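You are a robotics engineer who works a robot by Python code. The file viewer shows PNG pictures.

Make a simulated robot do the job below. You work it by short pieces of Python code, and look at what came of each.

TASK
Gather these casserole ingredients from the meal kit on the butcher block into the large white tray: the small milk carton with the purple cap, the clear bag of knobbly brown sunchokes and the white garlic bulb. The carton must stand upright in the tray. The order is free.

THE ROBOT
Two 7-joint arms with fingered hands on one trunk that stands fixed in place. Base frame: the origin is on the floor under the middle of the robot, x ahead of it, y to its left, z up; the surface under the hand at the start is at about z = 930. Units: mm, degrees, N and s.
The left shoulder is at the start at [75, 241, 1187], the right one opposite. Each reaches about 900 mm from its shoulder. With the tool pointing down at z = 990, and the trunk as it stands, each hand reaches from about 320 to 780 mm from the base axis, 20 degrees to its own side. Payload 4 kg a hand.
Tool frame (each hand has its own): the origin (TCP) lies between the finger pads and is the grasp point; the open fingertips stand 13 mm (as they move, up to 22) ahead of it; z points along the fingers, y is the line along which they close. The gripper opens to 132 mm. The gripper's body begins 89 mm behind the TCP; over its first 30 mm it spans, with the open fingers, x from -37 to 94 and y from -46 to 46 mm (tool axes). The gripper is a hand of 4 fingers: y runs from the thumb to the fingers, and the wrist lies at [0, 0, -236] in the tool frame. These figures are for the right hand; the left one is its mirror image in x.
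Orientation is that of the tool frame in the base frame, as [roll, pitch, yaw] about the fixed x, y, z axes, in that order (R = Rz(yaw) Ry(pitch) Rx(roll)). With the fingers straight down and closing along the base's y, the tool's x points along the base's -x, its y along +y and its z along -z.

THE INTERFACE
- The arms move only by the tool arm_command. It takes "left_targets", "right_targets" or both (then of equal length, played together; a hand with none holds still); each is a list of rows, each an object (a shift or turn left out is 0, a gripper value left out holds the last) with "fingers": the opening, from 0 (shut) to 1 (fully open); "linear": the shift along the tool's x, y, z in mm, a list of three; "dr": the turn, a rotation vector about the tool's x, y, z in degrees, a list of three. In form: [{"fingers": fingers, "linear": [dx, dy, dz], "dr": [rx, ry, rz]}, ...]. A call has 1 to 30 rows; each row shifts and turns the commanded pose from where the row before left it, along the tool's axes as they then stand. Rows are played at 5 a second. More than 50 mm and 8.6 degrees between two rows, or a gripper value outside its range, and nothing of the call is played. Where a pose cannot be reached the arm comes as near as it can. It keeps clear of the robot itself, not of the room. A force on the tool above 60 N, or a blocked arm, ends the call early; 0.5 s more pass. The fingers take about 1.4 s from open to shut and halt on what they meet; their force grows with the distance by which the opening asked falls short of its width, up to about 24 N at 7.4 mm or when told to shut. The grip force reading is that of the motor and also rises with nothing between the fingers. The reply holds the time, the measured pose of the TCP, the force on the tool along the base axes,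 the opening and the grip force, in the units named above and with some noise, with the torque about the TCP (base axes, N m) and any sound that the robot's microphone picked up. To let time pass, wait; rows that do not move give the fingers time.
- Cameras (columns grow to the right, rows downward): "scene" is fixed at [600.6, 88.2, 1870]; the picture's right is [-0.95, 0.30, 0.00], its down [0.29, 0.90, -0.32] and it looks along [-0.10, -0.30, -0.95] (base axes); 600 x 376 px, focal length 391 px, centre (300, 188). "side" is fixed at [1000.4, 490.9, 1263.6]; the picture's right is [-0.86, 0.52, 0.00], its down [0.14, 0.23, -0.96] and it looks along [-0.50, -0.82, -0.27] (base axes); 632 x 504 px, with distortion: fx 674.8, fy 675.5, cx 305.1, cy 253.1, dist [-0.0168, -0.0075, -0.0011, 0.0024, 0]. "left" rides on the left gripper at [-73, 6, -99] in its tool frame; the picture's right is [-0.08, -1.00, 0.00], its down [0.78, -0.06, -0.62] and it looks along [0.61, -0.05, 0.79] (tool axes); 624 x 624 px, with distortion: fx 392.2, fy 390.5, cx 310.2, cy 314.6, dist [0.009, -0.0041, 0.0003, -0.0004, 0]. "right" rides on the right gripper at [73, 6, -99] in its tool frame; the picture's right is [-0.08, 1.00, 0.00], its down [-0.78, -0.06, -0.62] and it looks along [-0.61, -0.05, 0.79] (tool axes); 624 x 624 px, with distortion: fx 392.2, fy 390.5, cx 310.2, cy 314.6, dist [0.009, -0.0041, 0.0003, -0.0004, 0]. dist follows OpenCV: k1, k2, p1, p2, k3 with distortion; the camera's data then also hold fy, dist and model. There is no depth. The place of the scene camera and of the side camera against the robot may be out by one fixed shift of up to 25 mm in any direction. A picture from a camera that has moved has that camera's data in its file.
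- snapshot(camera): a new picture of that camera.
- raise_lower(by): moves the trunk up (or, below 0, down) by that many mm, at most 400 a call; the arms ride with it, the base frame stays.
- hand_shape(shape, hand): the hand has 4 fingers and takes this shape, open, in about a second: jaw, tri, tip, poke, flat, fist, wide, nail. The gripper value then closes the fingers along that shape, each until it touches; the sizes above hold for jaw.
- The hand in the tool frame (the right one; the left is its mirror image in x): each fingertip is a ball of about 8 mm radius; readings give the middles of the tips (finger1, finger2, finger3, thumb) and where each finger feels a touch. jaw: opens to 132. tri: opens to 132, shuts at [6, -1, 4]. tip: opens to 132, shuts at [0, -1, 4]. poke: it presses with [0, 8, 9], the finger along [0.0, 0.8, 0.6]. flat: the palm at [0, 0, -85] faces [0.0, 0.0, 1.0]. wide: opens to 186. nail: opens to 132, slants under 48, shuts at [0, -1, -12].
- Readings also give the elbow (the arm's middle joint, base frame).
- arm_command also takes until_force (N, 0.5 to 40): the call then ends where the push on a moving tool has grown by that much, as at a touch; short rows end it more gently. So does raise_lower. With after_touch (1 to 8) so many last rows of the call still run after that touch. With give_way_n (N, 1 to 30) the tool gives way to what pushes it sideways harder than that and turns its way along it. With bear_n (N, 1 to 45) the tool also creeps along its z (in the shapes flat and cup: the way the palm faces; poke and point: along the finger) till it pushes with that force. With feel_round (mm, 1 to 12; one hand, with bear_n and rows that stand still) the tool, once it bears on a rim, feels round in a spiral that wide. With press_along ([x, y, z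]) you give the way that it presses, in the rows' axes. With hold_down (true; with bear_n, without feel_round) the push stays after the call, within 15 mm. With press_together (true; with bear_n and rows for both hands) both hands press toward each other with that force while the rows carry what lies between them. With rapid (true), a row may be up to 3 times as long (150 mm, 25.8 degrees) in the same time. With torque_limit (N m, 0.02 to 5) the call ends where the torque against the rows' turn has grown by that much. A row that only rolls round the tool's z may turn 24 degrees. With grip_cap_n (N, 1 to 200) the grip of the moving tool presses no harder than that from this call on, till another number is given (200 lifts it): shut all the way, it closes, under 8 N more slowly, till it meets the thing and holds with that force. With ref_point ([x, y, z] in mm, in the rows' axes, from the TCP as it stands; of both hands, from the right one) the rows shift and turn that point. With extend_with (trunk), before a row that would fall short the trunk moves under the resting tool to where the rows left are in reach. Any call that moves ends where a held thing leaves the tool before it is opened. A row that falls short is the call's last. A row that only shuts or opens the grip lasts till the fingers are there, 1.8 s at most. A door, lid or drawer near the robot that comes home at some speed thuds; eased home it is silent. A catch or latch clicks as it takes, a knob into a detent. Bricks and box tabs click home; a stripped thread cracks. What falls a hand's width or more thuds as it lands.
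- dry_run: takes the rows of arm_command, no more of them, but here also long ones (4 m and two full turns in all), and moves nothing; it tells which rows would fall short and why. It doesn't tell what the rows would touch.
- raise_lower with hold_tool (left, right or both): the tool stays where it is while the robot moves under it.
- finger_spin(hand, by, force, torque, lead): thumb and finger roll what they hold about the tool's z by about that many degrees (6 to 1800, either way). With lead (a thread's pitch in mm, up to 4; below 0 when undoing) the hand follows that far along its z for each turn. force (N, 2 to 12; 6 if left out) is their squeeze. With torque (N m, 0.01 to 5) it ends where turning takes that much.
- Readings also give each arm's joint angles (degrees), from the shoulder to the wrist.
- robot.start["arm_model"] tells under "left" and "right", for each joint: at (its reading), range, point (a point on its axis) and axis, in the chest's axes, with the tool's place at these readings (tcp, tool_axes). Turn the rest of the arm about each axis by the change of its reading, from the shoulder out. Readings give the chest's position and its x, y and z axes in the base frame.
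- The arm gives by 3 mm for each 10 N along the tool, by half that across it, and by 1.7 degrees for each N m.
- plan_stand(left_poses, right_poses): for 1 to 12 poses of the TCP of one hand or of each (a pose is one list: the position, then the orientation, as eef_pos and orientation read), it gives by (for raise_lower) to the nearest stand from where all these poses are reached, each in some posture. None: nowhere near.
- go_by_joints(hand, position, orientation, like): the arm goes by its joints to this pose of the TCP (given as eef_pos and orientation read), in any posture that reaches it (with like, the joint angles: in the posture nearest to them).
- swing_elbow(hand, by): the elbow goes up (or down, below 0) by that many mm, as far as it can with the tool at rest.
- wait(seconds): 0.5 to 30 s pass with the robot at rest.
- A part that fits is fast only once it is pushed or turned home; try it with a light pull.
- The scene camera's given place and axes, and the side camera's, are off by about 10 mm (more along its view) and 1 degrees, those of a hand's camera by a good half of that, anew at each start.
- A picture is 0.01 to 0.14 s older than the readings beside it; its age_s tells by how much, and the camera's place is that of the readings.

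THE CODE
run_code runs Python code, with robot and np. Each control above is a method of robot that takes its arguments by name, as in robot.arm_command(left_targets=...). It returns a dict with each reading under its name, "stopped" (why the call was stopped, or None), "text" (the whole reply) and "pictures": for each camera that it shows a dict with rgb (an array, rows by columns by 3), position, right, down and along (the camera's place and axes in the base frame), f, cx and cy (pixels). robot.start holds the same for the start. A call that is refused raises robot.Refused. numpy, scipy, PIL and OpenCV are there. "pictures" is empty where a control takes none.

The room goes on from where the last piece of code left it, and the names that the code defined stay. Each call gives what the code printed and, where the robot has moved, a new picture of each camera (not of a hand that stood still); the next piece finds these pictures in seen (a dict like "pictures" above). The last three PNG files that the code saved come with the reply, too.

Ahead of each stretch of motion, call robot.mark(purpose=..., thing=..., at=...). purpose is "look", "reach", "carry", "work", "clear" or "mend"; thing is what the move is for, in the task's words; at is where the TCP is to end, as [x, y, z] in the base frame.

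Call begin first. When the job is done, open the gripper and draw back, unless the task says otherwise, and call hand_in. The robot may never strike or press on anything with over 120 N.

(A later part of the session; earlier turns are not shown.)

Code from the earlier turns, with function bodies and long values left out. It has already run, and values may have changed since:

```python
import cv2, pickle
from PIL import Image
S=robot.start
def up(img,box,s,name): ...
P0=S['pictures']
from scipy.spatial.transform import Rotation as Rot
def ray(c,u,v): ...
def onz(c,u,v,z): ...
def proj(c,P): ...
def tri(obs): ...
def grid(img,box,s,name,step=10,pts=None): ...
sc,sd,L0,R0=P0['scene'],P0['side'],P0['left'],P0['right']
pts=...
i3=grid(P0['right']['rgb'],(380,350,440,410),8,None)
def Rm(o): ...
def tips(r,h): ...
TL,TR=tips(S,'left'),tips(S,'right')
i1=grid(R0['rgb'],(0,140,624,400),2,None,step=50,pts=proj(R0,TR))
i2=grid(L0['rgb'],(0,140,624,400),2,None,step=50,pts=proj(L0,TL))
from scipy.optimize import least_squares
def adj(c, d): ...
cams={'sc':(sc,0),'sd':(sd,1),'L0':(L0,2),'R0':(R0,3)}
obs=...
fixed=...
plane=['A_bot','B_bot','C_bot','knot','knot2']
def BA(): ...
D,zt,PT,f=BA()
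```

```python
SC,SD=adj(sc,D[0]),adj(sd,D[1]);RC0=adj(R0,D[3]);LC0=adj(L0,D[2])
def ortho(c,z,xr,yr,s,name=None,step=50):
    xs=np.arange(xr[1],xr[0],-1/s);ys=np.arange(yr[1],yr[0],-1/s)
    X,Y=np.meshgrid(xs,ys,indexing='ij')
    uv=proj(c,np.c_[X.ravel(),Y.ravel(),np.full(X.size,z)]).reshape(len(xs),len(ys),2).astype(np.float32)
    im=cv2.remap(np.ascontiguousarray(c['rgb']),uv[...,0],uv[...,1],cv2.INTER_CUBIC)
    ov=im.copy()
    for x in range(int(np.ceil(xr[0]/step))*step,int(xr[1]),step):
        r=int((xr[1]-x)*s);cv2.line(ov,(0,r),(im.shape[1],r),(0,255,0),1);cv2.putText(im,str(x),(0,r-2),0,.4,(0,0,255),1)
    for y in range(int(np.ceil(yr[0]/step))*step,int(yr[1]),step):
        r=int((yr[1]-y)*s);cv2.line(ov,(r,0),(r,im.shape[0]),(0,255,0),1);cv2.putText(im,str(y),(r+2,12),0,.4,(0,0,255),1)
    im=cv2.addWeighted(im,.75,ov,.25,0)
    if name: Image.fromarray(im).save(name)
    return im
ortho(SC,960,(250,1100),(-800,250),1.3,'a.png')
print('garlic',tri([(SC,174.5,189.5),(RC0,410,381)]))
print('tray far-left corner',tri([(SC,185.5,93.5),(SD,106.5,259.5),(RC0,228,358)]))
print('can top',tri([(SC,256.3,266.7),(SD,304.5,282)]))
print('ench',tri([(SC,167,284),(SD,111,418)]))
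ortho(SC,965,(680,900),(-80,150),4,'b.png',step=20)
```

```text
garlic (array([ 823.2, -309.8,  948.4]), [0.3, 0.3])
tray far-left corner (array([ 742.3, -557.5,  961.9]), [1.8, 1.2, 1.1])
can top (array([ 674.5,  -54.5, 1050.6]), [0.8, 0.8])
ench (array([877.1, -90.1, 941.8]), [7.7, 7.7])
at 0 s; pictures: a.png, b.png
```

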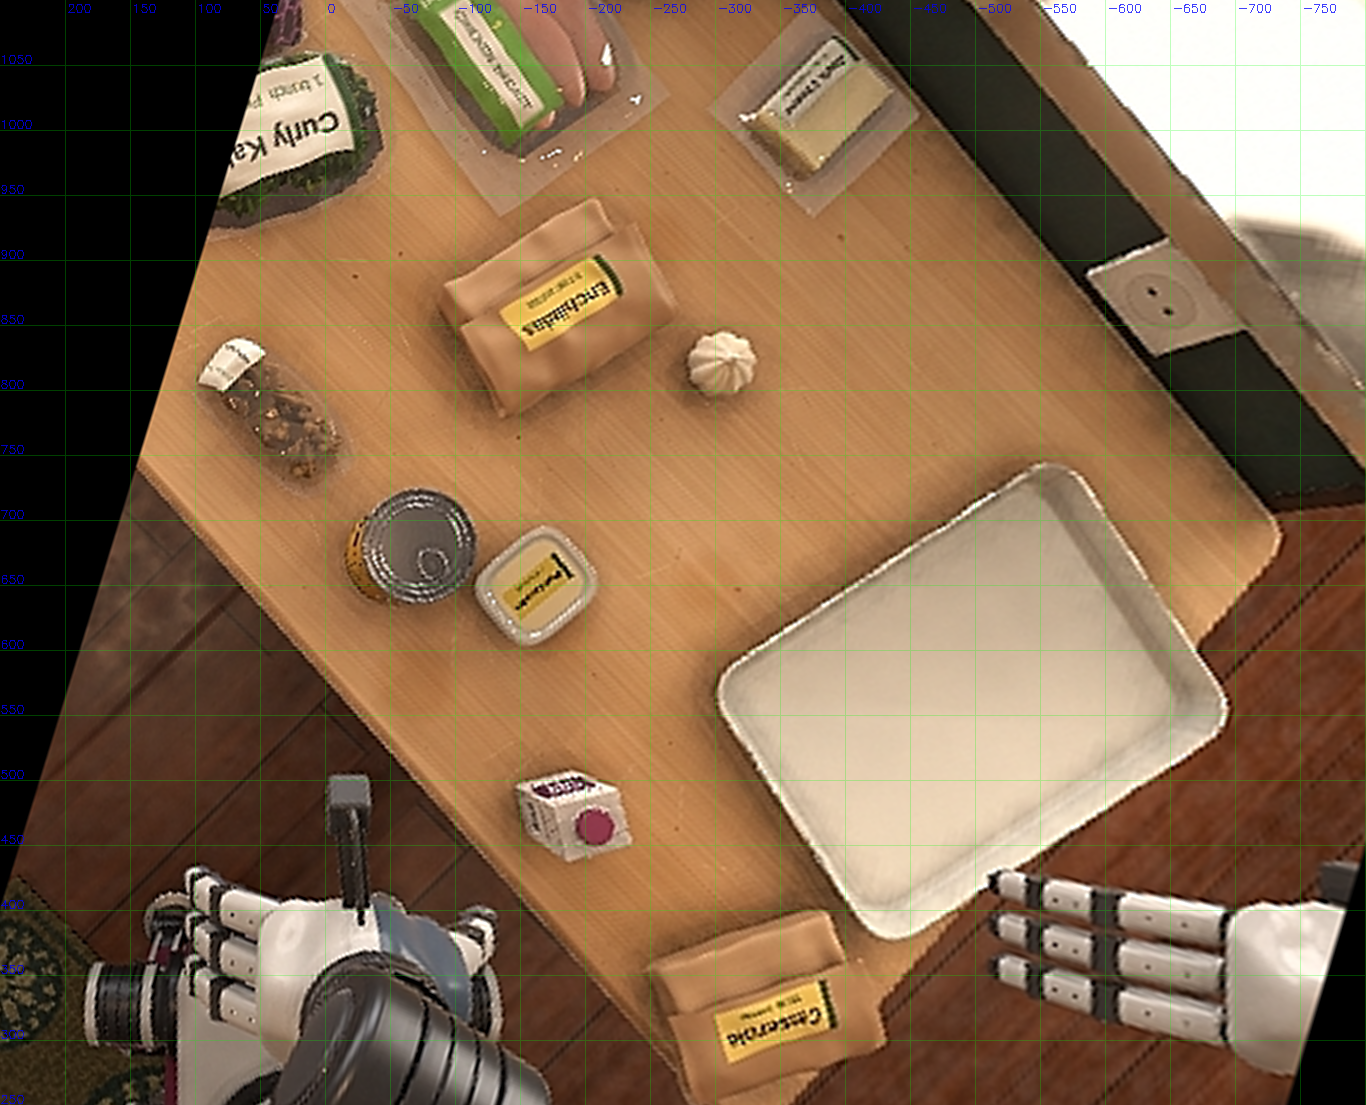

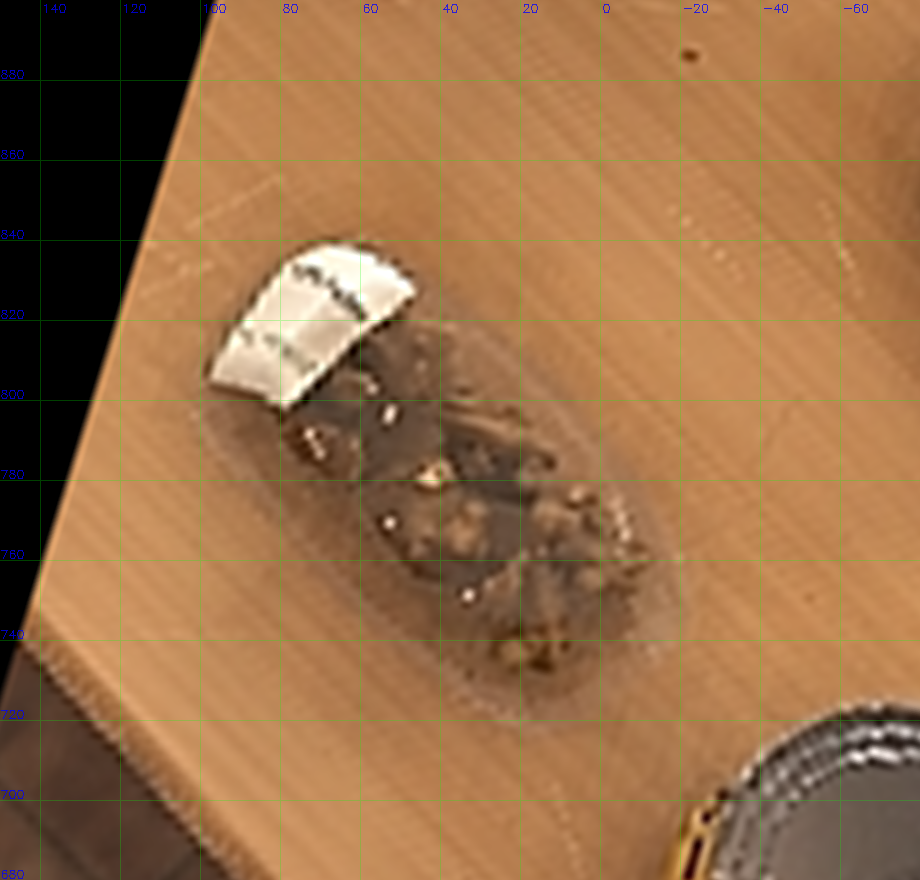

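```python
def Rt(yaw,tilt=0,tdir=0):
    # tool down with yaw; then fingers leaned by tilt toward the base direction tdir
    R=Rm([180,0,yaw])
    ax=np.array([np.sin(np.radians(tdir)),-np.cos(np.radians(tdir)),0])
    return Rot.from_rotvec(np.radians(tilt)*ax).as_matrix()@R
def eul(R): return [float(a) for a in Rot.from_matrix(R).as_euler('xyz',degrees=True)]
print(Rt(60,20,0)[:,2])
def ps(l=None,r=None):
    k={}
    if l: k['left_poses']=[list(map(float,p))+eul(R) for p,R in l]
    if r: k['right_poses']=[list(map(float,p))+eul(R) for p,R in r]
    try:
        o=robot.plan_stand(**k); return o['text']
    except robot.Refused as e: return 'REF '+str(e)
for t in (0,10,20,30):
    print('garlic',t,ps(r=[((822,-310,950),Rt(60,t,-10))]))
    print('bag R',t,ps(r=[((782,42,955),Rt(47,t,35))]))
    print('bag L',t,ps(l=[((782,42,955),Rt(227,t,-15))]),ps(l=[((782,42,955),Rt(47,t,-15))]))
    print('tray L',t,ps(l=[((570,-400,960),Rt(200,t,-50))]))
```

```text
[ 0.3 -0.  -0.9]
garlic 0 by: None
bag R 0 by: None
bag L 0 by: None by: None
tray L 0 by: None
garlic 10 by: -200.0
bag R 10 by: None
bag L 10 by: -200.0 by: -200.0
tray L 10 by: None
garlic 20 by: -200.0
bag R 20 by: -200.0
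bag L 20 by: -200.0 by: -200.0
tray L 20 by: None
garlic 30 by: -200.0
bag R 30 by: -100.0
bag L 30 by: -200.0 by: -200.0
tray L 30 by: None
at 0 s; pictures: scene, side
```

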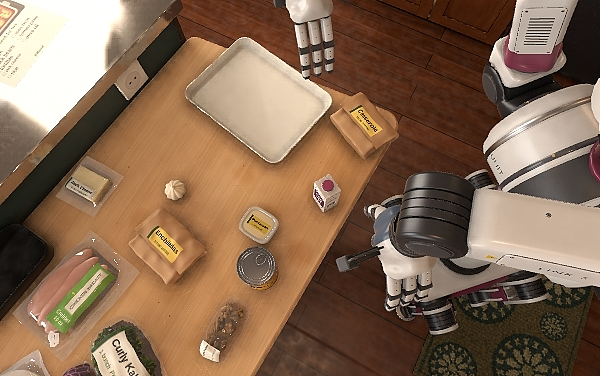

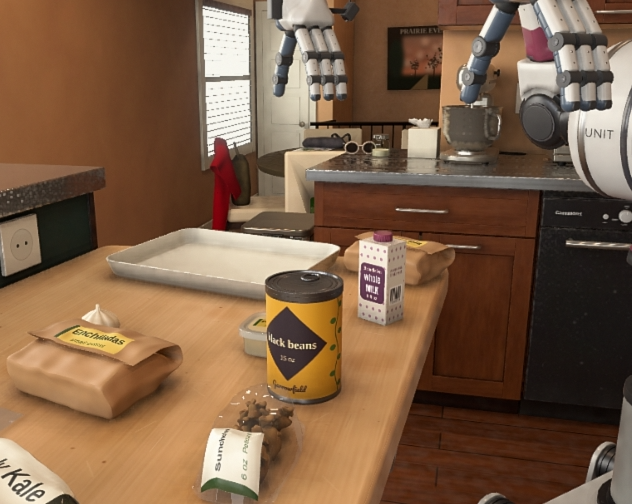

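```python
from scipy.spatial.transform import Slerp
def rowsfrom(p0,R0_,poses):
    rows=[];p=np.array(p0,float);R=R0_
    for q in poses:
        p1,R1=np.array(q[0],float),q[1]
        row={'linear':[float(a) for a in R.T@(p1-p)],'dr':[float(a) for a in np.degrees(Rot.from_matrix(R.T@R1).as_rotvec())]}
        if len(q)>2 and q[2] is not None: row['fingers']=float(q[2])
        rows.append(row);p,R=p1,R1
    return rows
cur={'right':(np.array(S['right_eef_pos']),Rm(S['right_orientation'])),'left':(np.array(S['left_eef_pos']),Rm(S['left_orientation']))}
def dry(r=None,l=None):
    k={}
    n=max(len(r or []),len(l or []))
    for h,ps_ in (('right',r),('left',l)):
        if ps_:
            rw=rowsfrom(*cur[h],ps_);rw+=[{}]*(n-len(rw));k[h+'_targets']=rw
    try: return robot.dry_run(**k)['text']
    except robot.Refused as e: return 'REF '+str(e)
Lp=[((400,300,1231),cur['left'][1])]
for t in (20,25,30,35):
    print('garlic',t,dry([((500,-380,1150),Rt(105)),((740,-310,1060),Rt(20,t,0)),((822,-310,955),Rt(20,t,0))],Lp))
for t in (25,30,35):
    print('bag',t,dry([((500,-380,1150),Rt(105)),((700,-100,1130),Rt(47,t,25)),((782,42,962),Rt(47,t,25))],Lp))
for t in (15,20,25,30):
  for y in (0,20,40):
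    print('garlic',t,y,ps(r=[((822,-310,953),Rt(y,t,0))]))
for t in (15,20,25,30,35):
    print('bag',t,ps(r=[((782,42,962),Rt(47,t,25))]))
```

```text
garlic 20 right hand would fall short: row 3 (row 3: the arm is stretched; short by 7.0 mm and 0.0 degrees; the last pose is in reach with the trunk moved by -100.0 mm; with extend_with the robot looks for a place from which the rows are in reach)
left fingertips at the last pose, as now bent (base frame): [[423.0, 373.0, 1226.0], [400.0, 373.0, 1226.0], [377.0, 373.0, 1226.0], [400.0, 223.0, 1227.0]]
right fingertips at the last pose, as now bent (base frame): [[868.0, -371.0, 966.0], [847.0, -379.0, 958.0], [827.0, -387.0, 951.0], [799.0, -239.0, 942.0]]
garlic 25 every row is in reach
left fingertips at the last pose, as now bent (base frame): [[423.0, 373.0, 1226.0], [400.0, 373.0, 1226.0], [377.0, 373.0, 1226.0], [400.0, 223.0, 1227.0]]
right fingertips at the last pose, as now bent (base frame): [[866.0, -371.0, 969.0], [847.0, -379.0, 960.0], [827.0, -387.0, 951.0], [800.0, -239.0, 940.0]]
garlic 30 every row is in reach
left fingertips at the last pose, as now bent (base frame): [[423.0, 373.0, 1226.0], [400.0, 373.0, 1226.0], [377.0, 373.0, 1226.0], [400.0, 223.0, 1227.0]]
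right fingertips at the last pose, as now bent (base frame): [[865.0, -371.0, 973.0], [846.0, -379.0, 962.0], [828.0, -387.0, 952.0], [802.0, -239.0, 938.0]]
garlic 35 every row is in reach
left fingertips at the last pose, as now bent (base frame): [[423.0, 373.0, 1226.0], [400.0, 373.0, 1226.0], [377.0, 373.0, 1226.0], [400.0, 223.0, 1227.0]]
right fingertips at the last pose, as now bent (base frame): [[863.0, -372.0, 977.0], [845.0, -379.0, 965.0], [828.0, -387.0, 952.0], [803.0, -239.0, 936.0]]
bag 25 right hand would fall short: row 3 (row 3: the arm would meet the robot's body; short by 92.0 mm and 0.0 degrees; another posture of the arm reaches the last pose; with extend_with the robot looks for a place from which the rows are in reach)
left fingertips at the last pose, as now bent (base frame): [[423.0, 373.0, 1226.0], [400.0, 373.0, 1226.0], [377.0, 373.0, 1226.0], [400.0, 223.0, 1227.0]]
right fingertips at the last pose, as now bent (base frame): [[850.0, 8.0, 978.0], [836.0, -8.0, 969.0], [822.0, -24.0, 960.0], [731.0, 95.0, 947.0]]
bag 30 right hand would fall short: row 3 (row 3: the arm would meet the robot's body; short by 131.0 mm and 0.0 degrees; another posture of the arm reaches the last pose; with extend_with the robot looks for a place from which the rows are in reach)
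left fingertips at the last pose, as now bent (base frame): [[423.0, 373.0, 1226.0], [400.0, 373.0, 1226.0], [377.0, 373.0, 1226.0], [400.0, 223.0, 1227.0]]
right fingertips at the last pose, as now bent (base frame): [[848.0, 7.0, 982.0], [835.0, -9.0, 972.0], [822.0, -24.0, 961.0], [733.0, 96.0, 945.0]]
bag 35 right hand would fall short: row 3 (row 3: the arm would meet the robot's body; short by 130.0 mm and 0.0 degrees; another posture of the arm reaches the last pose; with extend_with the robot looks for a place from which the rows are in reach)
left fingertips at the last pose, as now bent (base frame): [[423.0, 373.0, 1226.0], [400.0, 373.0, 1226.0], [377.0, 373.0, 1226.0], [400.0, 223.0, 1227.0]]
right fingertips at the last pose, as now bent (base frame): [[847.0, 6.0, 986.0], [834.0, -9.0, 974.0], [822.0, -24.0, 962.0], [734.0, 97.0, 943.0]]
garlic 15 0 by: -200.0
garlic 15 20 by: -200.0
garlic 15 40 by: -200.0
garlic 20 0 by: -200.0
garlic 20 20 by: -200.0
garlic 20 40 by: -200.0
garlic 25 0 by: -200.0
garlic 25 20 by: -200.0
garlic 25 40 by: -200.0
garlic 30 0 by: -200.0
garlic 30 20 by: -200.0
garlic 30 40 by: -200.0
bag 15 by: -200.0
bag 20 by: -200.0
bag 25 by: -100.0
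bag 30 by: -100.0
bag 35 by: None
at 0 s; pictures: scene, side
```

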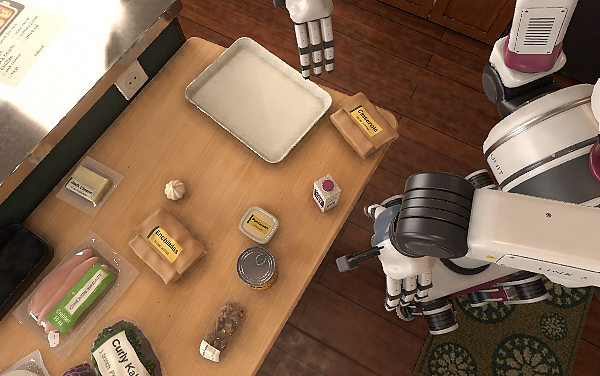

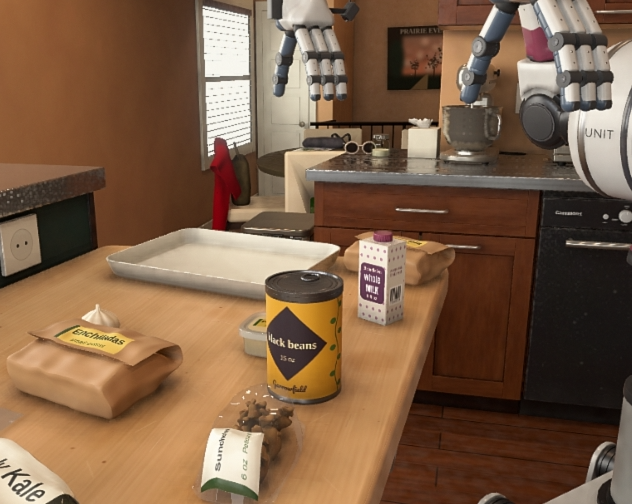

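```python
AM=S['arm_model']['right']
def FK(q,chest=None,am=AM):
    T=np.eye(4);pts=[]
    for i in range(7):
        p=np.array(am['point'][i]);a=np.array(am['axis'][i]);a=a/np.linalg.norm(a)
        pts.append((T@np.r_[p,1])[:3])
        R=Rot.from_rotvec(a*np.radians(q[i]-am['at'][i])).as_matrix()
        M=np.eye(4);M[:3,:3]=R;M[:3,3]=p-R@p
        T=T@M
    tcp=(T@np.r_[am['tcp'],1])[:3];R=T[:3,:3]@np.array(am['tool_axes']).T
    cp,cR=chest
    return cp+cR@tcp,cR@R,np.array(pts)@cR.T+cp
ch0=(np.array(S['chest position']),np.array(S['chest axes']).T)
print(FK(AM['at'],ch0))
ch0b=(np.array(S['chest position']),np.array(S['chest axes']))
print(FK(AM['at'],ch0b))
def first(t): return t.split('\n')[0][:230]
Lp=[((380,330,1231),cur['left'][1])]
for yaw,t,td in ((47,25,25),(47,30,10),(47,30,0),(60,30,0),(30,30,10),(47,35,0)):
    print('bag',yaw,t,td,first(dry([((500,-380,1150),Rt(105)),((700,-100,1130),Rt(yaw,t,td)),((760,20,1050),Rt(yaw,t,td)),((782,42,962),Rt(yaw,t,td))],Lp)))
print(first(dry([((480,-180,1130),Rt(105)),((480,-180,1015),Rt(105)),((480,-180,1080),Rt(105)),((480,-420,1080),Rt(105)),((480,-420,1020),Rt(105))],Lp)))
```

```text
(array([ 456.3, -425.4, 1222.3]), array([[-1.,  0.,  0.],
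       [ 0.,  1., -0.],
       [-0., -0., -1.]]), array([[  75.8, -170.9, 1186.1],
       [  75.8, -241.9, 1186.1],
       [ 104.2, -239.5, 1285. ],
       [ 194.9, -250.6, 1509.3],
       [ 284.8, -306.4, 1512.8],
       [ 456.2, -425.1, 1458.7],
       [ 456.3, -425.2, 1403.7]]))
(array([ 442. , -425.4, 1299.5]), array([[-1. ,  0. ,  0.2],
       [ 0. ,  1. , -0. ],
       [-0.2, -0. , -1. ]]), array([[  75.8, -170.9, 1190.1],
       [  75.8, -241.9, 1190.1],
       [  84.4, -239.5, 1292.6],
       [ 129.8, -250.6, 1530.3],
       [ 217.3, -306.4, 1551.1],
       [ 396. , -425.1, 1531.4],
       [ 406.7, -425.2, 1477.5]]))
bag 47 25 25 right hand would fall short: row 3 (row 3: the arm would meet the robot's body; short by 39.0 mm and 0.0 degrees; another posture of the arm reaches the last pose; with extend_with the robot looks for a place from which the rows a
bag 47 30 10 right hand would fall short: row 2 (row 2: the arm would meet the robot's body; short by 30.0 mm and 6.0 degrees; another posture of the arm reaches the last pose; with extend_with the robot looks for a place from which the rows a
bag 47 30 0 right hand would fall short: row 2 (row 2: the arm would meet the robot's body; short by 83.0 mm and 16.0 degrees; the last pose is in reach with the trunk moved by -50.0 mm; with extend_with the robot looks for a place from which
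bag 60 30 0 right hand would fall short: row 2 (row 2: the arm would meet the robot's body; short by 97.0 mm and 16.0 degrees; the last pose is in reach with the trunk moved by -50.0 mm; with extend_with the robot looks for a place from which
bag 30 30 10 right hand would fall short: row 2 (row 2: the arm would meet the robot's body; short by 56.0 mm and 13.0 degrees; another posture of the arm reaches the last pose; with extend_with the robot looks for a place from which the rows 
bag 47 35 0 right hand would fall short: row 2 (row 2: the arm would meet the robot's body; short by 74.0 mm and 14.0 degrees; another posture of the arm reaches the last pose; with extend_with the robot looks for a place from which the rows 
right hand would fall short: row 1, 2 (row 1: the arm would meet the robot's body; short by 145.0 mm and 41.0 degrees; another posture of the arm reaches the last pose; with extend_with the robot looks for a place from which the r
at 0 s; pictures: scene, side
```

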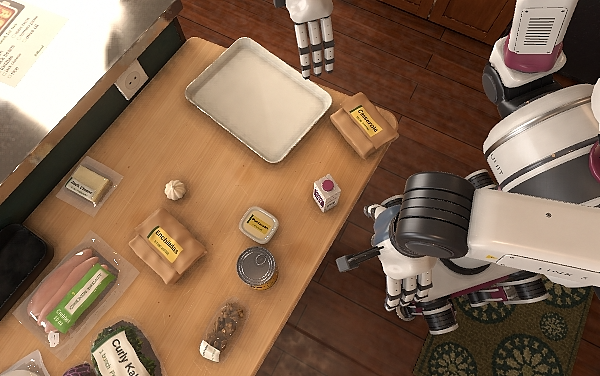

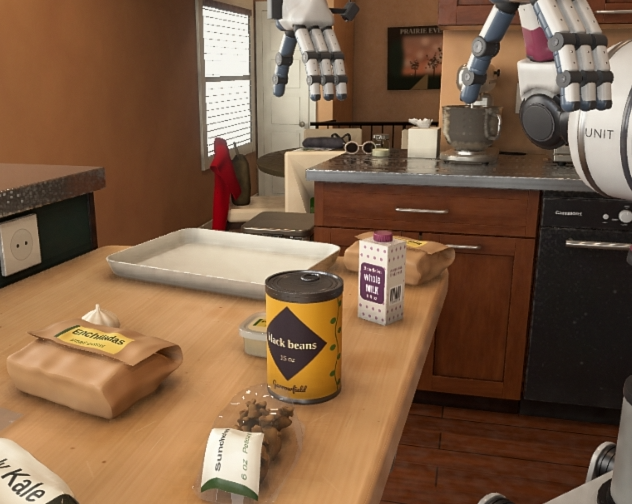

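```python
robot.mark(purpose='reach',thing='white garlic bulb',at=[822,-310,953])
r=robot.raise_lower(by=-120)
print(r['text'])
def sync(r):
    global last
    last=r
    for h in('left','right'): cur[h]=(np.array(r[h+'_eef_pos'],float),Rm(r[h+'_orientation']))
sync(r)
```

```text
time: 2.1
left_eef_pos: [457.4, 15.7, 1113.9]
left_orientation: [179.8, 0.4, -179.9]
left_force: [-0.5, -0.5, -0.6]
left_ft_torque: [0.03, 0.0, -0.01]
left_width: 131.9
left_grasp_force: 0.1
left_shape: jaw
left_fingertips: [[-22.2, 73.9, 4.3], [-0.4, 73.6, 4.9], [23.3, 74.7, 5.3], [-0.1, -76.0, 3.5]]
left_joint angles: [169.8, 17.1, 75.1, 98.9, -37.7, -88.2, 163.5]
left_elbow: [349.9, 316.4, 1337.6]
right_eef_pos: [494.1, -425.2, 1047.3]
right_orientation: [179.8, -9.0, -179.9]
right_force: [0.3, -0.3, -0.6]
right_ft_torque: [0.02, -0.01, 0.01]
right_width: 132.0
right_grasp_force: 0.1
right_shape: jaw
right_fingertips: [[22.7, 73.7, 4.7], [-0.7, 74.6, 4.7], [-22.8, 74.0, 5.1], [-0.3, -75.0, 4.0]]
right_joint angles: [169.5, -17.2, -57.2, 99.2, 30.7, -81.7, -148.1]
right_elbow: [357.1, -163.1, 1329.3]
trunk travel left (down, up): [-80.0, 271.0]
chest position: [134.3, -0.7, 1069.7]
chest axes: [[0.914, 0.0, -0.4057], [0.0, 1.0, 0.0], [0.4057, 0.0, 0.914]]
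the right hand was carried 38.0 mm aside
at 2 s; pictures: scene, right, left, side
```

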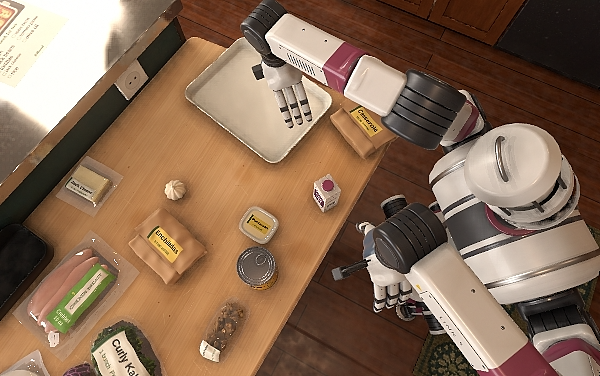

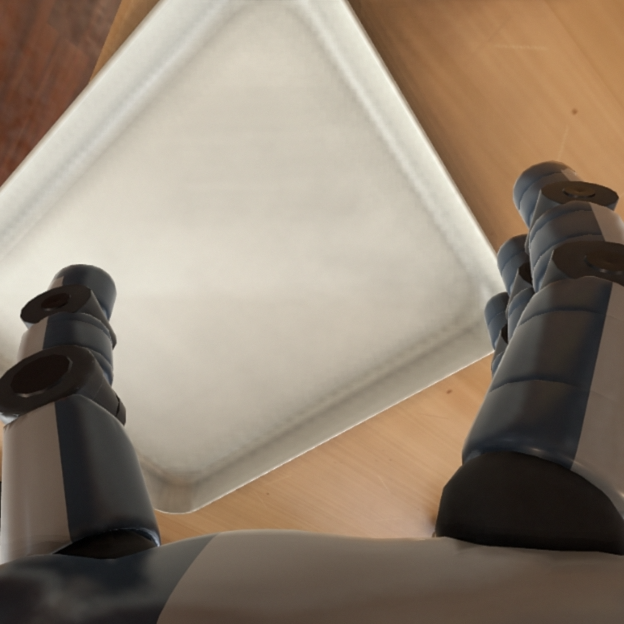

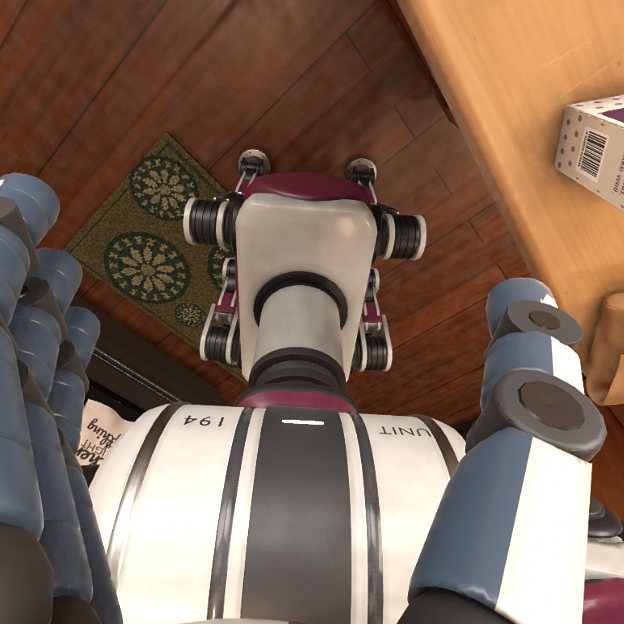

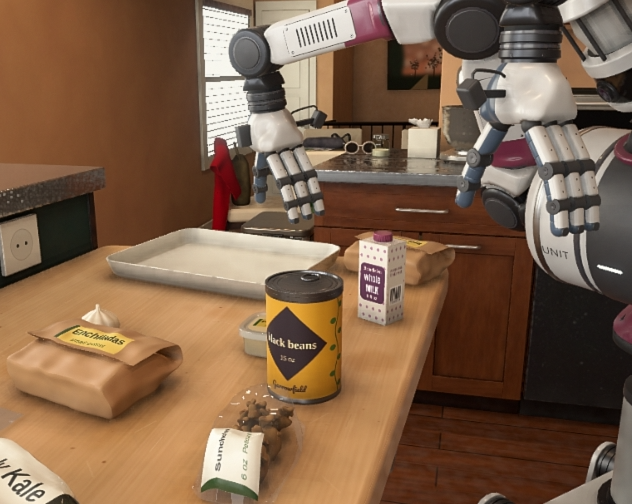

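```python
from scipy.interpolate import CubicSpline
def path(h,wps,vmax=42,wmax=7.5,fingers=None,n=None,ease=True,start=None):
    """smooth path through waypoints [(p,R),...] from the current pose; corners rounded as a Bezier-like B-spline"""
    p0,R0_=start or cur[h]
    P=np.array([p0]+[w[0] for w in wps],float);Rs=[R0_]+[w[1] for w in wps]
    from scipy.interpolate import BSpline
    k=min(2,len(P)-1);m=len(P)
    kn=np.r_[np.zeros(k),np.linspace(0,1,m-k+1),np.ones(k)]
    t=np.linspace(0,1,600)
    PP=BSpline(kn,P,k)(t)
    Q=np.array([Rot.from_matrix(R).as_quat() for R in Rs])
    for i in range(1,m):
        if Q[i]@Q[i-1]<0: Q[i]*=-1
    RR=Rot.from_quat(BSpline(kn,Q,k)(t))
    ds=np.maximum(np.linalg.norm(np.diff(PP,axis=0),axis=1)/vmax,np.degrees((RR[:-1].inv()*RR[1:]).magnitude())/wmax)
    s=np.r_[0,np.cumsum(ds)]
    if n is None: n=int(np.ceil(s[-1]+(1.6 if ease else 0)))
    w=np.ones(n)
    if ease and n>=4: w[0]=.5;w[-1]=.3;w[-2]=.65
    ss=np.cumsum(w)/w.sum()*s[-1]
    ti=np.interp(ss,s,t)
    Pn=BSpline(kn,P,k)(ti);Rn=Rot.from_quat(BSpline(kn,Q,k)(ti)).as_matrix()
    return [(Pn[i],Rn[i],fingers(i/(n-1)) if callable(fingers) else fingers) for i in range(n)]
def go(r=None,l=None,**kw):
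    k={};n=max(len(r or []),len(l or []))
    for h,ps_ in (('right',r),('left',l)):
        if ps_:
            rw=rowsfrom(*cmd[h],ps_);rw+=[{'linear':[0,0,0]}]*(n-len(rw));k[h+'_targets']=rw
    o=robot.arm_command(**k,**kw);sync(o)
    for h,ps_ in (('right',r),('left',l)):
        if ps_: cmd[h]=(np.array(ps_[-1][0],float),ps_[-1][1]) if not o['stopped'] else cur[h]
    return o
cmd=dict(cur)
print(cur['right'][1][:,2])
G=np.array([822.5,-310,951])
for t in (8,10,12,15):
    Rg=Rt(15,t,10)
    w=[((600,-410,1075),Rt(110,0)),((740,-335,1070),Rt(40,t+5,10)),((800,-313,1045),Rt(15,t+2,10))]
    pr=path('right',w)
    print(t,len(pr),first(dry(pr+[(G,Rg)])))
for p,R in (((400,300,1150),Rt(180)),((430,330,1130),Rt(215)),((450,330,1120),Rt(230))):
    pl=path('left',[(p,R)])
    print(len(pl),first(dry(l=pl)))
```

```text
[-0.2  0.  -1. ]
8 24 every row is in reach
10 24 every row is in reach
12 24 every row is in reach
15 24 every row is in reach
9 left hand would fall short: row 8, 9 (row 8: joint 1, 6 at its end (1 is at the shoulder); short by 10.0 mm and 0.0 degrees; another posture of the arm reaches the last pose; with extend_with the robot looks for a place from which
10 left hand would fall short: row 4, 5, 6, 7 (row 4: joint 1, 7 at its end (1 is at the shoulder); short by 12.0 mm and 2.0 degrees; another posture of the arm reaches the last pose; with extend_with the robot looks for a place from
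10 left hand would fall short: row 3, 4, 5, 6, 7, 8 (row 3: joint 1, 7 at its end (1 is at the shoulder); short by 19.0 mm and 3.0 degrees; another posture of the arm reaches the last pose; with extend_with the robot looks for a plac
at 2 s; pictures: scene, side
```

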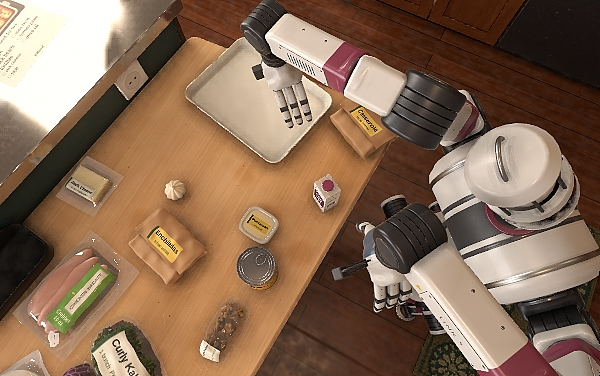

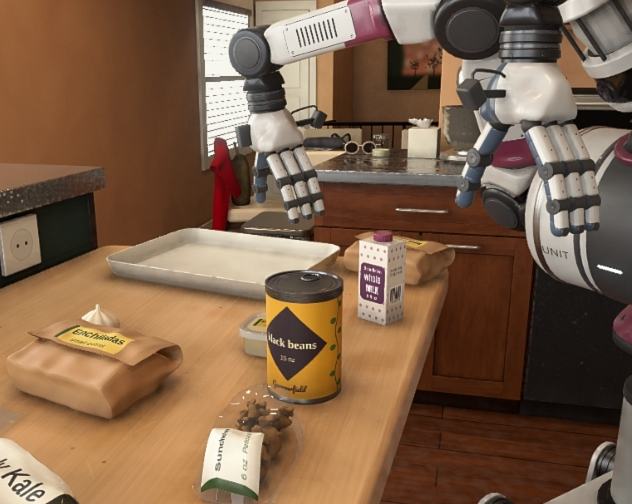

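```python
for p,R in (((470,290,1110),Rt(180)),((480,300,1100),Rt(180)),((470,290,1100),Rt(170)),((450,280,1080),Rt(180))):
    pl=path('left',[(p,R)])
    print(len(pl),first(dry(l=pl)))
# own IK to estimate postures
def chest(r): return (np.array(r['chest position']),np.array(r['chest axes']).T)
def IK(p,R,q0,ch):
    lo=np.array(AM['range'])[:,0];hi=np.array(AM['range'])[:,1]
    def f(q):
        a,b,_=FK(q,ch);return np.r_[a-p,200*Rot.from_matrix(b@R.T).as_rotvec(),0.02*(q-q0)]
    o=least_squares(f,np.clip(q0,lo+.1,hi-.1),bounds=(lo,hi));return o.x,np.linalg.norm(o.fun[:6])
w=[((600,-410,1075),Rt(110,0)),((740,-335,1070),Rt(40,15,10)),((805,-313,1035),Rt(15,13,10))]
pr=path('right',w);q=np.array(last['right_joint angles'])
for a in pr[::2]+[(G,Rt(15,12,10))]:
    q,e=IK(a[0],a[1],q,chest(last));print(a[0],q,round(e,1),FK(q,chest(last))[2][3])
```

```text
9 every row is in reach
9 every row is in reach
9 every row is in reach
8 every row is in reach
[ 500.  -424.3 1048.8] [ 168.8  -17.2  -57.8   98.1   31.9  -82.6 -144.7] 0.0 [ 359.1 -164.7 1326.4]
[ 523.1 -420.5 1054.5] [ 165.7  -17.4  -60.4   94.1   36.3  -85.7 -130.3] 0.0 [ 371.9 -164.4 1315.8]
[ 546.  -415.9 1059.5] [ 163.   -17.6  -62.8   90.4   40.7  -88.4 -115.5] 0.0 [ 383.1 -164.1 1305.6]
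[ 569.2 -410.5 1064. ] [ 160.4  -17.7  -65.    86.9   45.   -90.5 -100. ] 0.0 [ 392.9 -163.8 1295.8]
[ 593.2 -403.8 1067.8] [158.  -17.8 -66.9  83.3  49.2 -92.1 -84. ] 0.0 [ 401.8 -163.4 1286.2]
[ 618.4 -395.4 1070.7] [155.8 -17.9 -68.5  79.8  53.4 -93.3 -67.5] 0.0 [ 409.7 -163.1 1277. ]
[ 645.1 -384.6 1072.5] [153.8 -18.  -69.7  76.2  57.7 -93.8 -50.4] 0.0 [ 416.8 -162.6 1268.1]
[ 672.9 -370.9 1072.4] [151.9 -18.3 -70.4  73.1  62.1 -93.3 -33.2] 0.0 [ 422.7 -161.1 1259.7]
[ 702.2 -355.9 1069.6] [149.9 -18.7 -70.8  69.8  66.3 -92.1 -15.5] 0.0 [ 428.9 -159.1 1250. ]
[ 733.9 -341.  1063.2] [147.3 -18.5 -71.3  64.7  69.5 -90.5   3.4] 0.0 [ 437.6 -160.4 1237.2]
[ 768.5 -326.4 1051.9] [143.6 -16.8 -71.7  56.3  71.6 -89.5  24.1] 0.0 [ 450.1 -170.6 1220.2]
[ 799.2 -315.  1038. ] [139.6 -12.9 -72.1  44.6  72.6 -89.7  43.6] 0.0 [ 463.9 -193.3 1201. ]
[ 822.5 -310.   951. ] [131.6 -12.2 -70.5  42.2  74.4 -83.2  47.2] 0.0 [ 481.1 -197.1 1155.5]
at 2 s; pictures: scene, side
```

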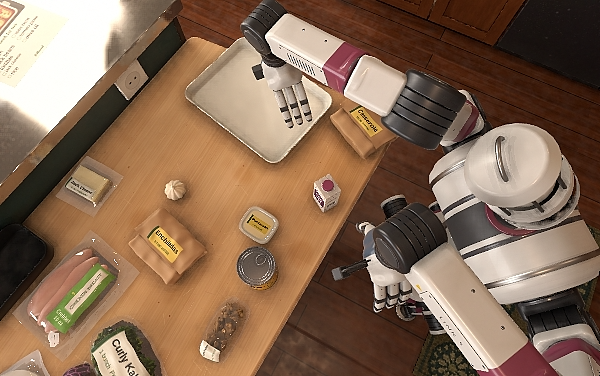

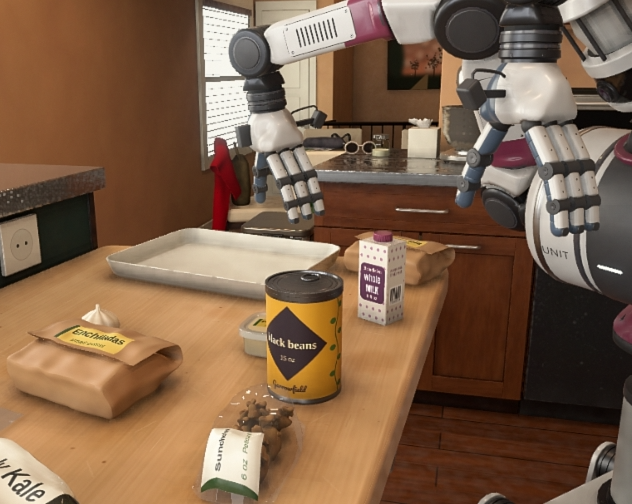

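```python
Rg=Rt(15,12,10)
H=G-80*Rg[:,2]
w=[((600,-410,1075),Rt(110,0)),((750,-330,1075),Rt(35,13,10)),(H,Rg)]
pr=path('right',w,wmax=8.3,fingers=lambda s:1-0.38*min(1,s*1.2))
pl=path('left',[((470,290,1110),Rt(180))],vmax=28)
print(len(pr),len(pl),first(dry(pr,pl)))
robot.mark(purpose='reach',thing='white garlic bulb',at=[float(a) for a in G])
r=go(pr,pl);print(r['text'])
```

```text
22 12 every row is in reach
time: 6.9
left_eef_pos: [471.4, 289.6, 1107.6]
left_orientation: [-179.8, -0.4, -179.9]
left_force: [-0.3, -0.1, 0.1]
left_ft_torque: [0.0, 0.02, 0.0]
left_width: 131.9
left_grasp_force: 0.2
left_shape: jaw
left_fingertips: [[-22.2, 73.9, 4.3], [-0.4, 73.6, 4.9], [23.3, 74.7, 5.3], [-0.1, -76.0, 3.5]]
left_joint angles: [166.1, 58.2, 76.2, 110.1, -52.7, -109.4, 145.2]
left_elbow: [286.2, 516.3, 1219.6]
right_eef_pos: [807.9, -313.2, 1024.4]
right_orientation: [178.8, -11.9, 14.9]
right_force: [-0.3, 0.5, 0.1]
right_ft_torque: [0.0, 0.0, 0.02]
right_width: 81.2
right_grasp_force: 0.0
right_shape: jaw
right_fingertips: [[23.0, 48.4, 5.4], [-0.3, 48.9, 4.8], [-23.5, 47.8, 5.2], [-0.1, -50.9, 3.0]]
right_joint angles: [137.8, -10.7, -70.4, 39.7, 70.8, -89.5, 48.8]
right_elbow: [471.8, -206.0, 1191.0]
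left joints allow a turn about the tool's z of: [320.0, -20.0]
right joints allow a turn about the tool's z of: [120.0, -220.0]
trunk travel left (down, up): [-80.0, 271.0]
chest position: [135.3, 0.1, 1070.4]
chest axes: [[0.9149, 0.0, -0.4037], [0.0, 1.0, 0.0], [0.4037, 0.0, 0.9149]]
at 7 s; pictures: scene, right, left, side
```

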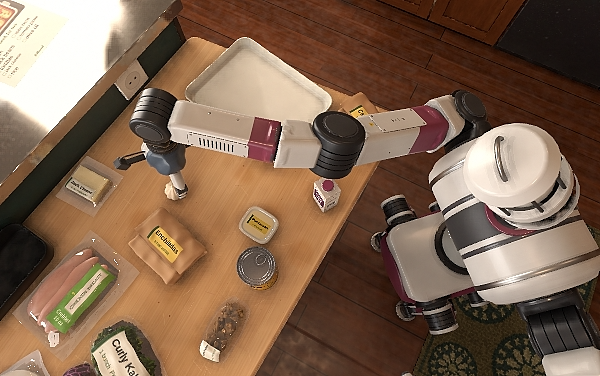

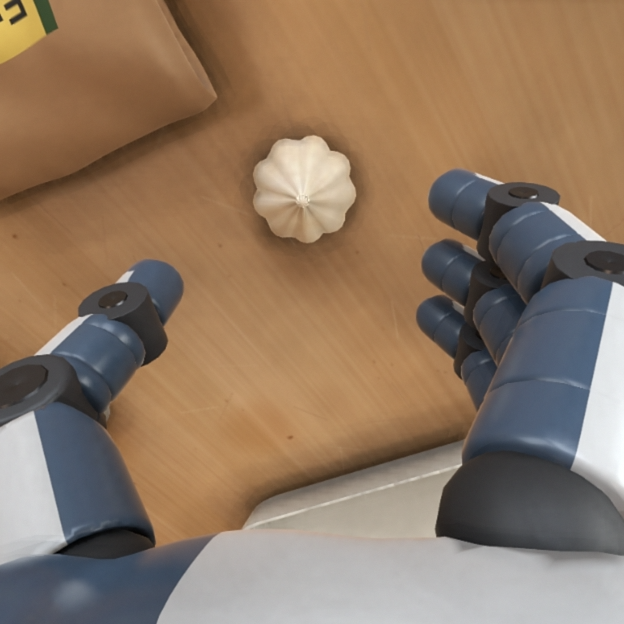

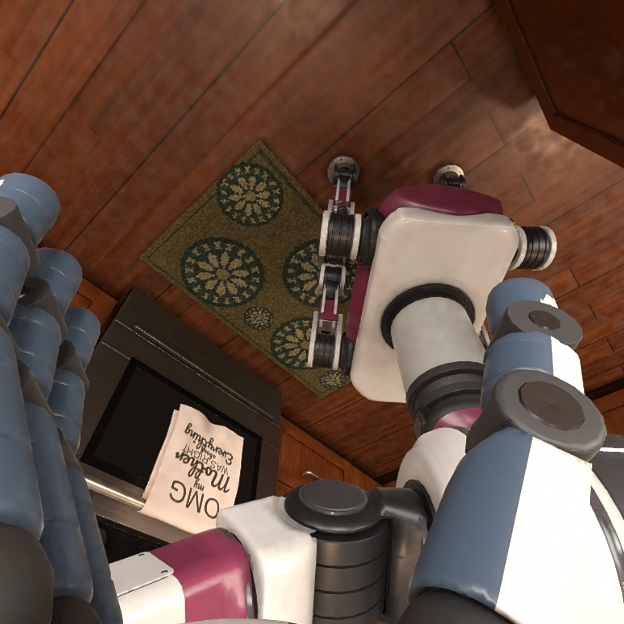

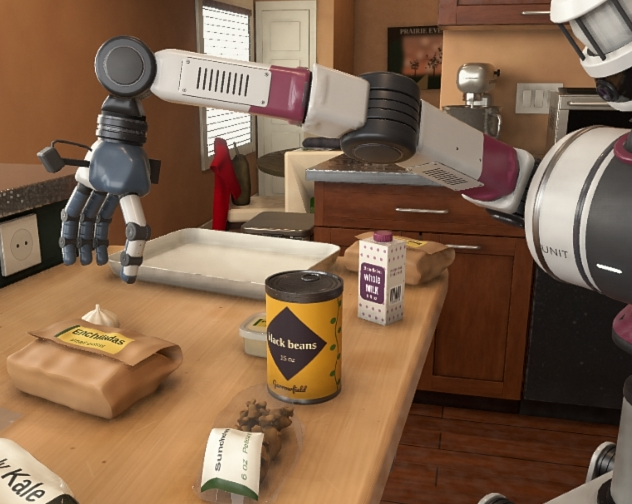

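```python
RC1=adj(seen['right'],D[3])
print('tip',tri([(RC1,303,201),(SD,96.8,303.5),(SC,171,184.5),(RC0,413.5,396)]),onz(RC1,303,201,976))
for z in (946,950,954):
    print(z,onz(RC1,304,189,z),np.linalg.norm(onz(RC1,253,191,z)-onz(RC1,356,191,z)))
print('knot',tri([(RC1,290,437),(SD,220,307),(SC,243,165.3)]),onz(RC1,290,437,933.3))
print('bagcorner',onz(RC1,217,97,965),onz(RC1,0,200,965))
T=tips(last,'right');print(T)
i1=grid(seen['side']['rgb'],(40,220,180,340),6,None,pts=proj(SD,T))
i2=grid(seen['right']['rgb'],(120,110,480,350),3,None,step=50,pts=proj(RC1,np.vstack([T,G])))
Image.fromarray(np.hstack([i1,i2])).save('a.png')
```

```text
tip (array([ 822.8, -311. ,  976.6]), [1.8, 0.9, 1.4, 0.4]) [ 824.4 -310.5  976. ]
946 [ 824.5 -310.4  946. ] 50.408564586683795
950 [ 825.2 -310.3  950. ] 49.394504731210326
954 [ 825.8 -310.3  954. ] 48.38044487573677
knot (array([ 648.2, -329.6,  932.3]), [1.2, 1.0, 0.6]) [ 650.9 -329.3  933.3]
bagcorner [ 856.6 -270.   965. ] [ 799.1 -177.4  965. ]
[[ 843.  -354.1 1024.9]
 [ 821.  -360.4 1020.6]
 [ 798.8 -365.2 1015.4]
 [ 795.5 -263.9 1020.4]]
at 7 s; pictures: a.png
```

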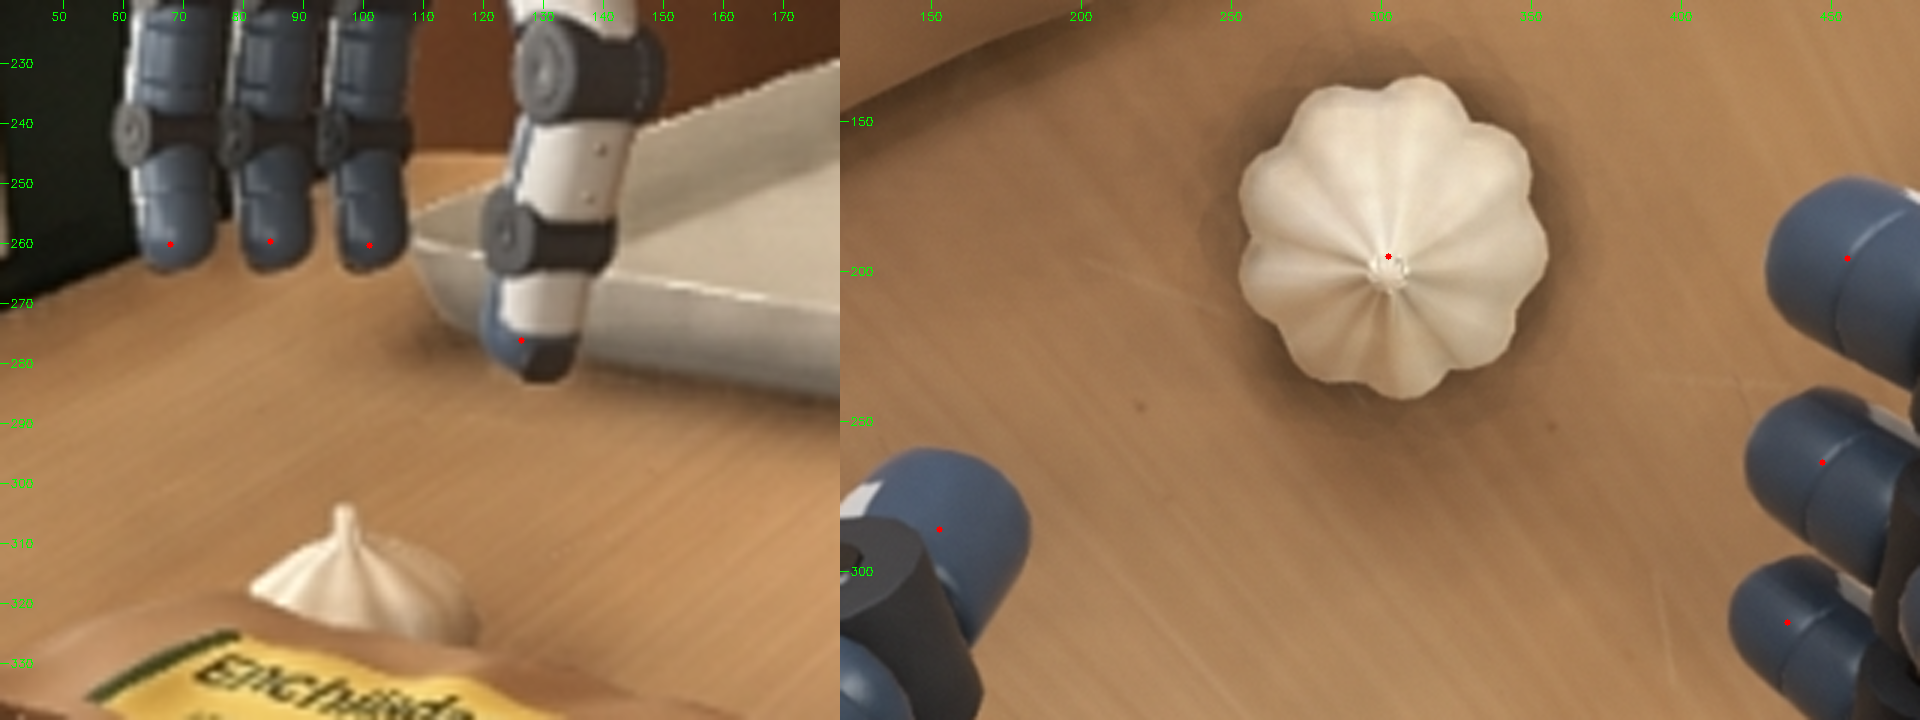

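```python
cmd=dict(cur)
G=np.array([823.5,-311.5,952.5])
pr=path('right',[(G,Rg)],vmax=22,fingers=lambda s:0.62-0.08*s)
r=go(pr);print(r['stopped'],r['right_eef_pos'],r['right_force'],r['right_elbow'])
if not r['stopped'] and abs(r['right_eef_pos'][2]-G[2])<4:
    r=robot.arm_command(right_targets=[{'fingers':0.0}],grip_cap_n=14);sync(r)
print(r['text'])
```

```text
None [823.3, -312.1, 955.0] [0.1, 0.0, 0.1] [479.1, -195.9, 1158.5]
time: 11.4
left_eef_pos: [471.2, 289.6, 1107.7]
left_orientation: [-179.8, -0.4, 180.0]
left_force: [0.2, 0.3, 0.0]
left_mean force: [0.01, 0.07, -0.1]
left_ft_torque: [-0.01, -0.03, -0.01]
left_width: 131.9
left_grasp_force: 0.0
left_shape: jaw
left_fingertips: [[-22.2, 73.9, 4.3], [-0.4, 73.6, 4.9], [23.3, 74.7, 5.3], [-0.1, -76.0, 3.5]]
left_joint angles: [166.4, 58.2, 76.4, 110.1, -52.5, -109.7, 145.3]
left_elbow: [284.3, 515.9, 1220.1]
right_eef_pos: [823.4, -312.1, 954.5]
right_orientation: [178.7, -11.9, 15.0]
right_force: [0.5, -0.5, -0.3]
right_mean force: [-0.18, 0.05, 0.01]
right_ft_torque: [-0.01, 0.01, -0.02]
right_width: 0.0
right_grasp_force: 8.0
right_shape: jaw
right_fingertips: [[23.4, 3.9, 5.2], [0.4, 6.2, 6.1], [-23.0, 4.5, 5.1], [-0.1, -8.9, 4.2]]
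right_joint angles: [132.3, -11.9, -69.6, 42.1, 73.2, -83.1, 47.2]
right_elbow: [481.6, -194.3, 1158.5]
right joints allow a turn about the tool's z of: [120.0, -220.0]
trunk travel left (down, up): [-80.0, 271.0]
chest position: [137.2, -0.5, 1069.0]
chest axes: [[0.9133, 0.0, -0.4073], [0.0, 1.0, 0.0], [0.4073, 0.0, 0.9133]]
at 11 s; pictures: scene, right, side
```

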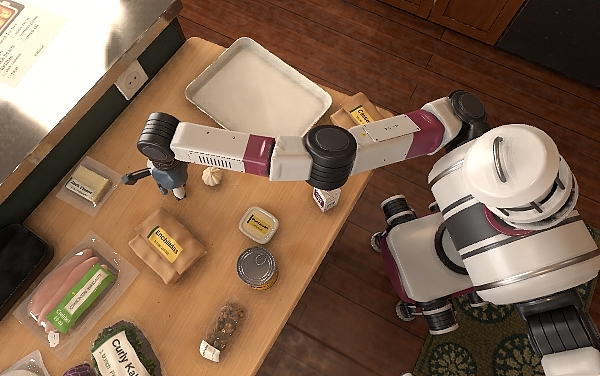

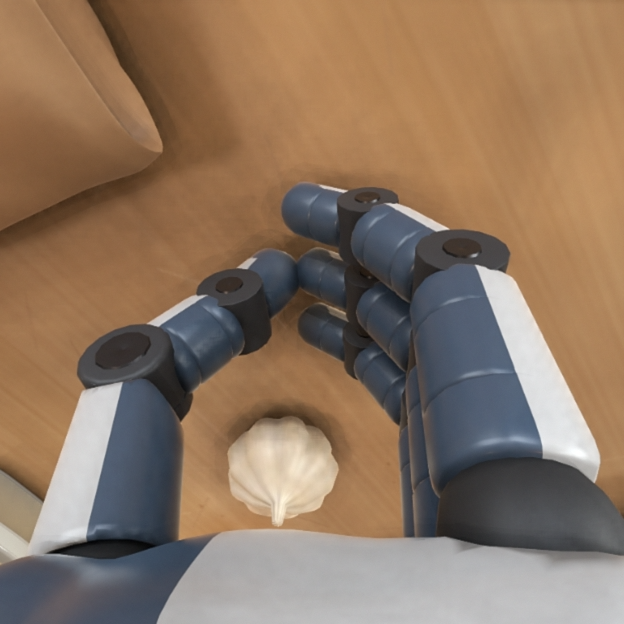

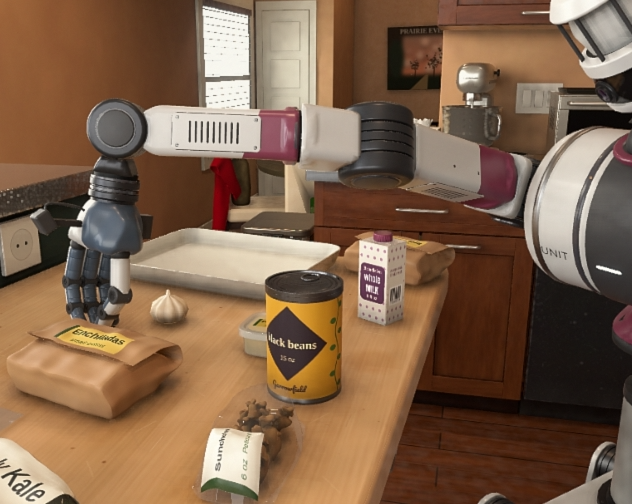

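```python
RC2=adj(seen['right'],D[3])
i1=grid(seen['side']['rgb'],(140,275,200,335),10,None)
i2=grid(seen['scene']['rgb'],(192,156,232,196),15,None)
i3=grid(seen['right']['rgb'],(210,395,360,545),4,None,step=20)
Image.fromarray(np.hstack([i1,i2,i3])).save('a.png')
print(tips(last,'right'))
```

```text
[[ 847.6 -309.8  954.3]
 [ 826.6 -317.8  948.8]
 [ 803.9 -322.1  944.9]
 [ 821.9 -303.4  950.2]]
at 11 s; pictures: a.png
```

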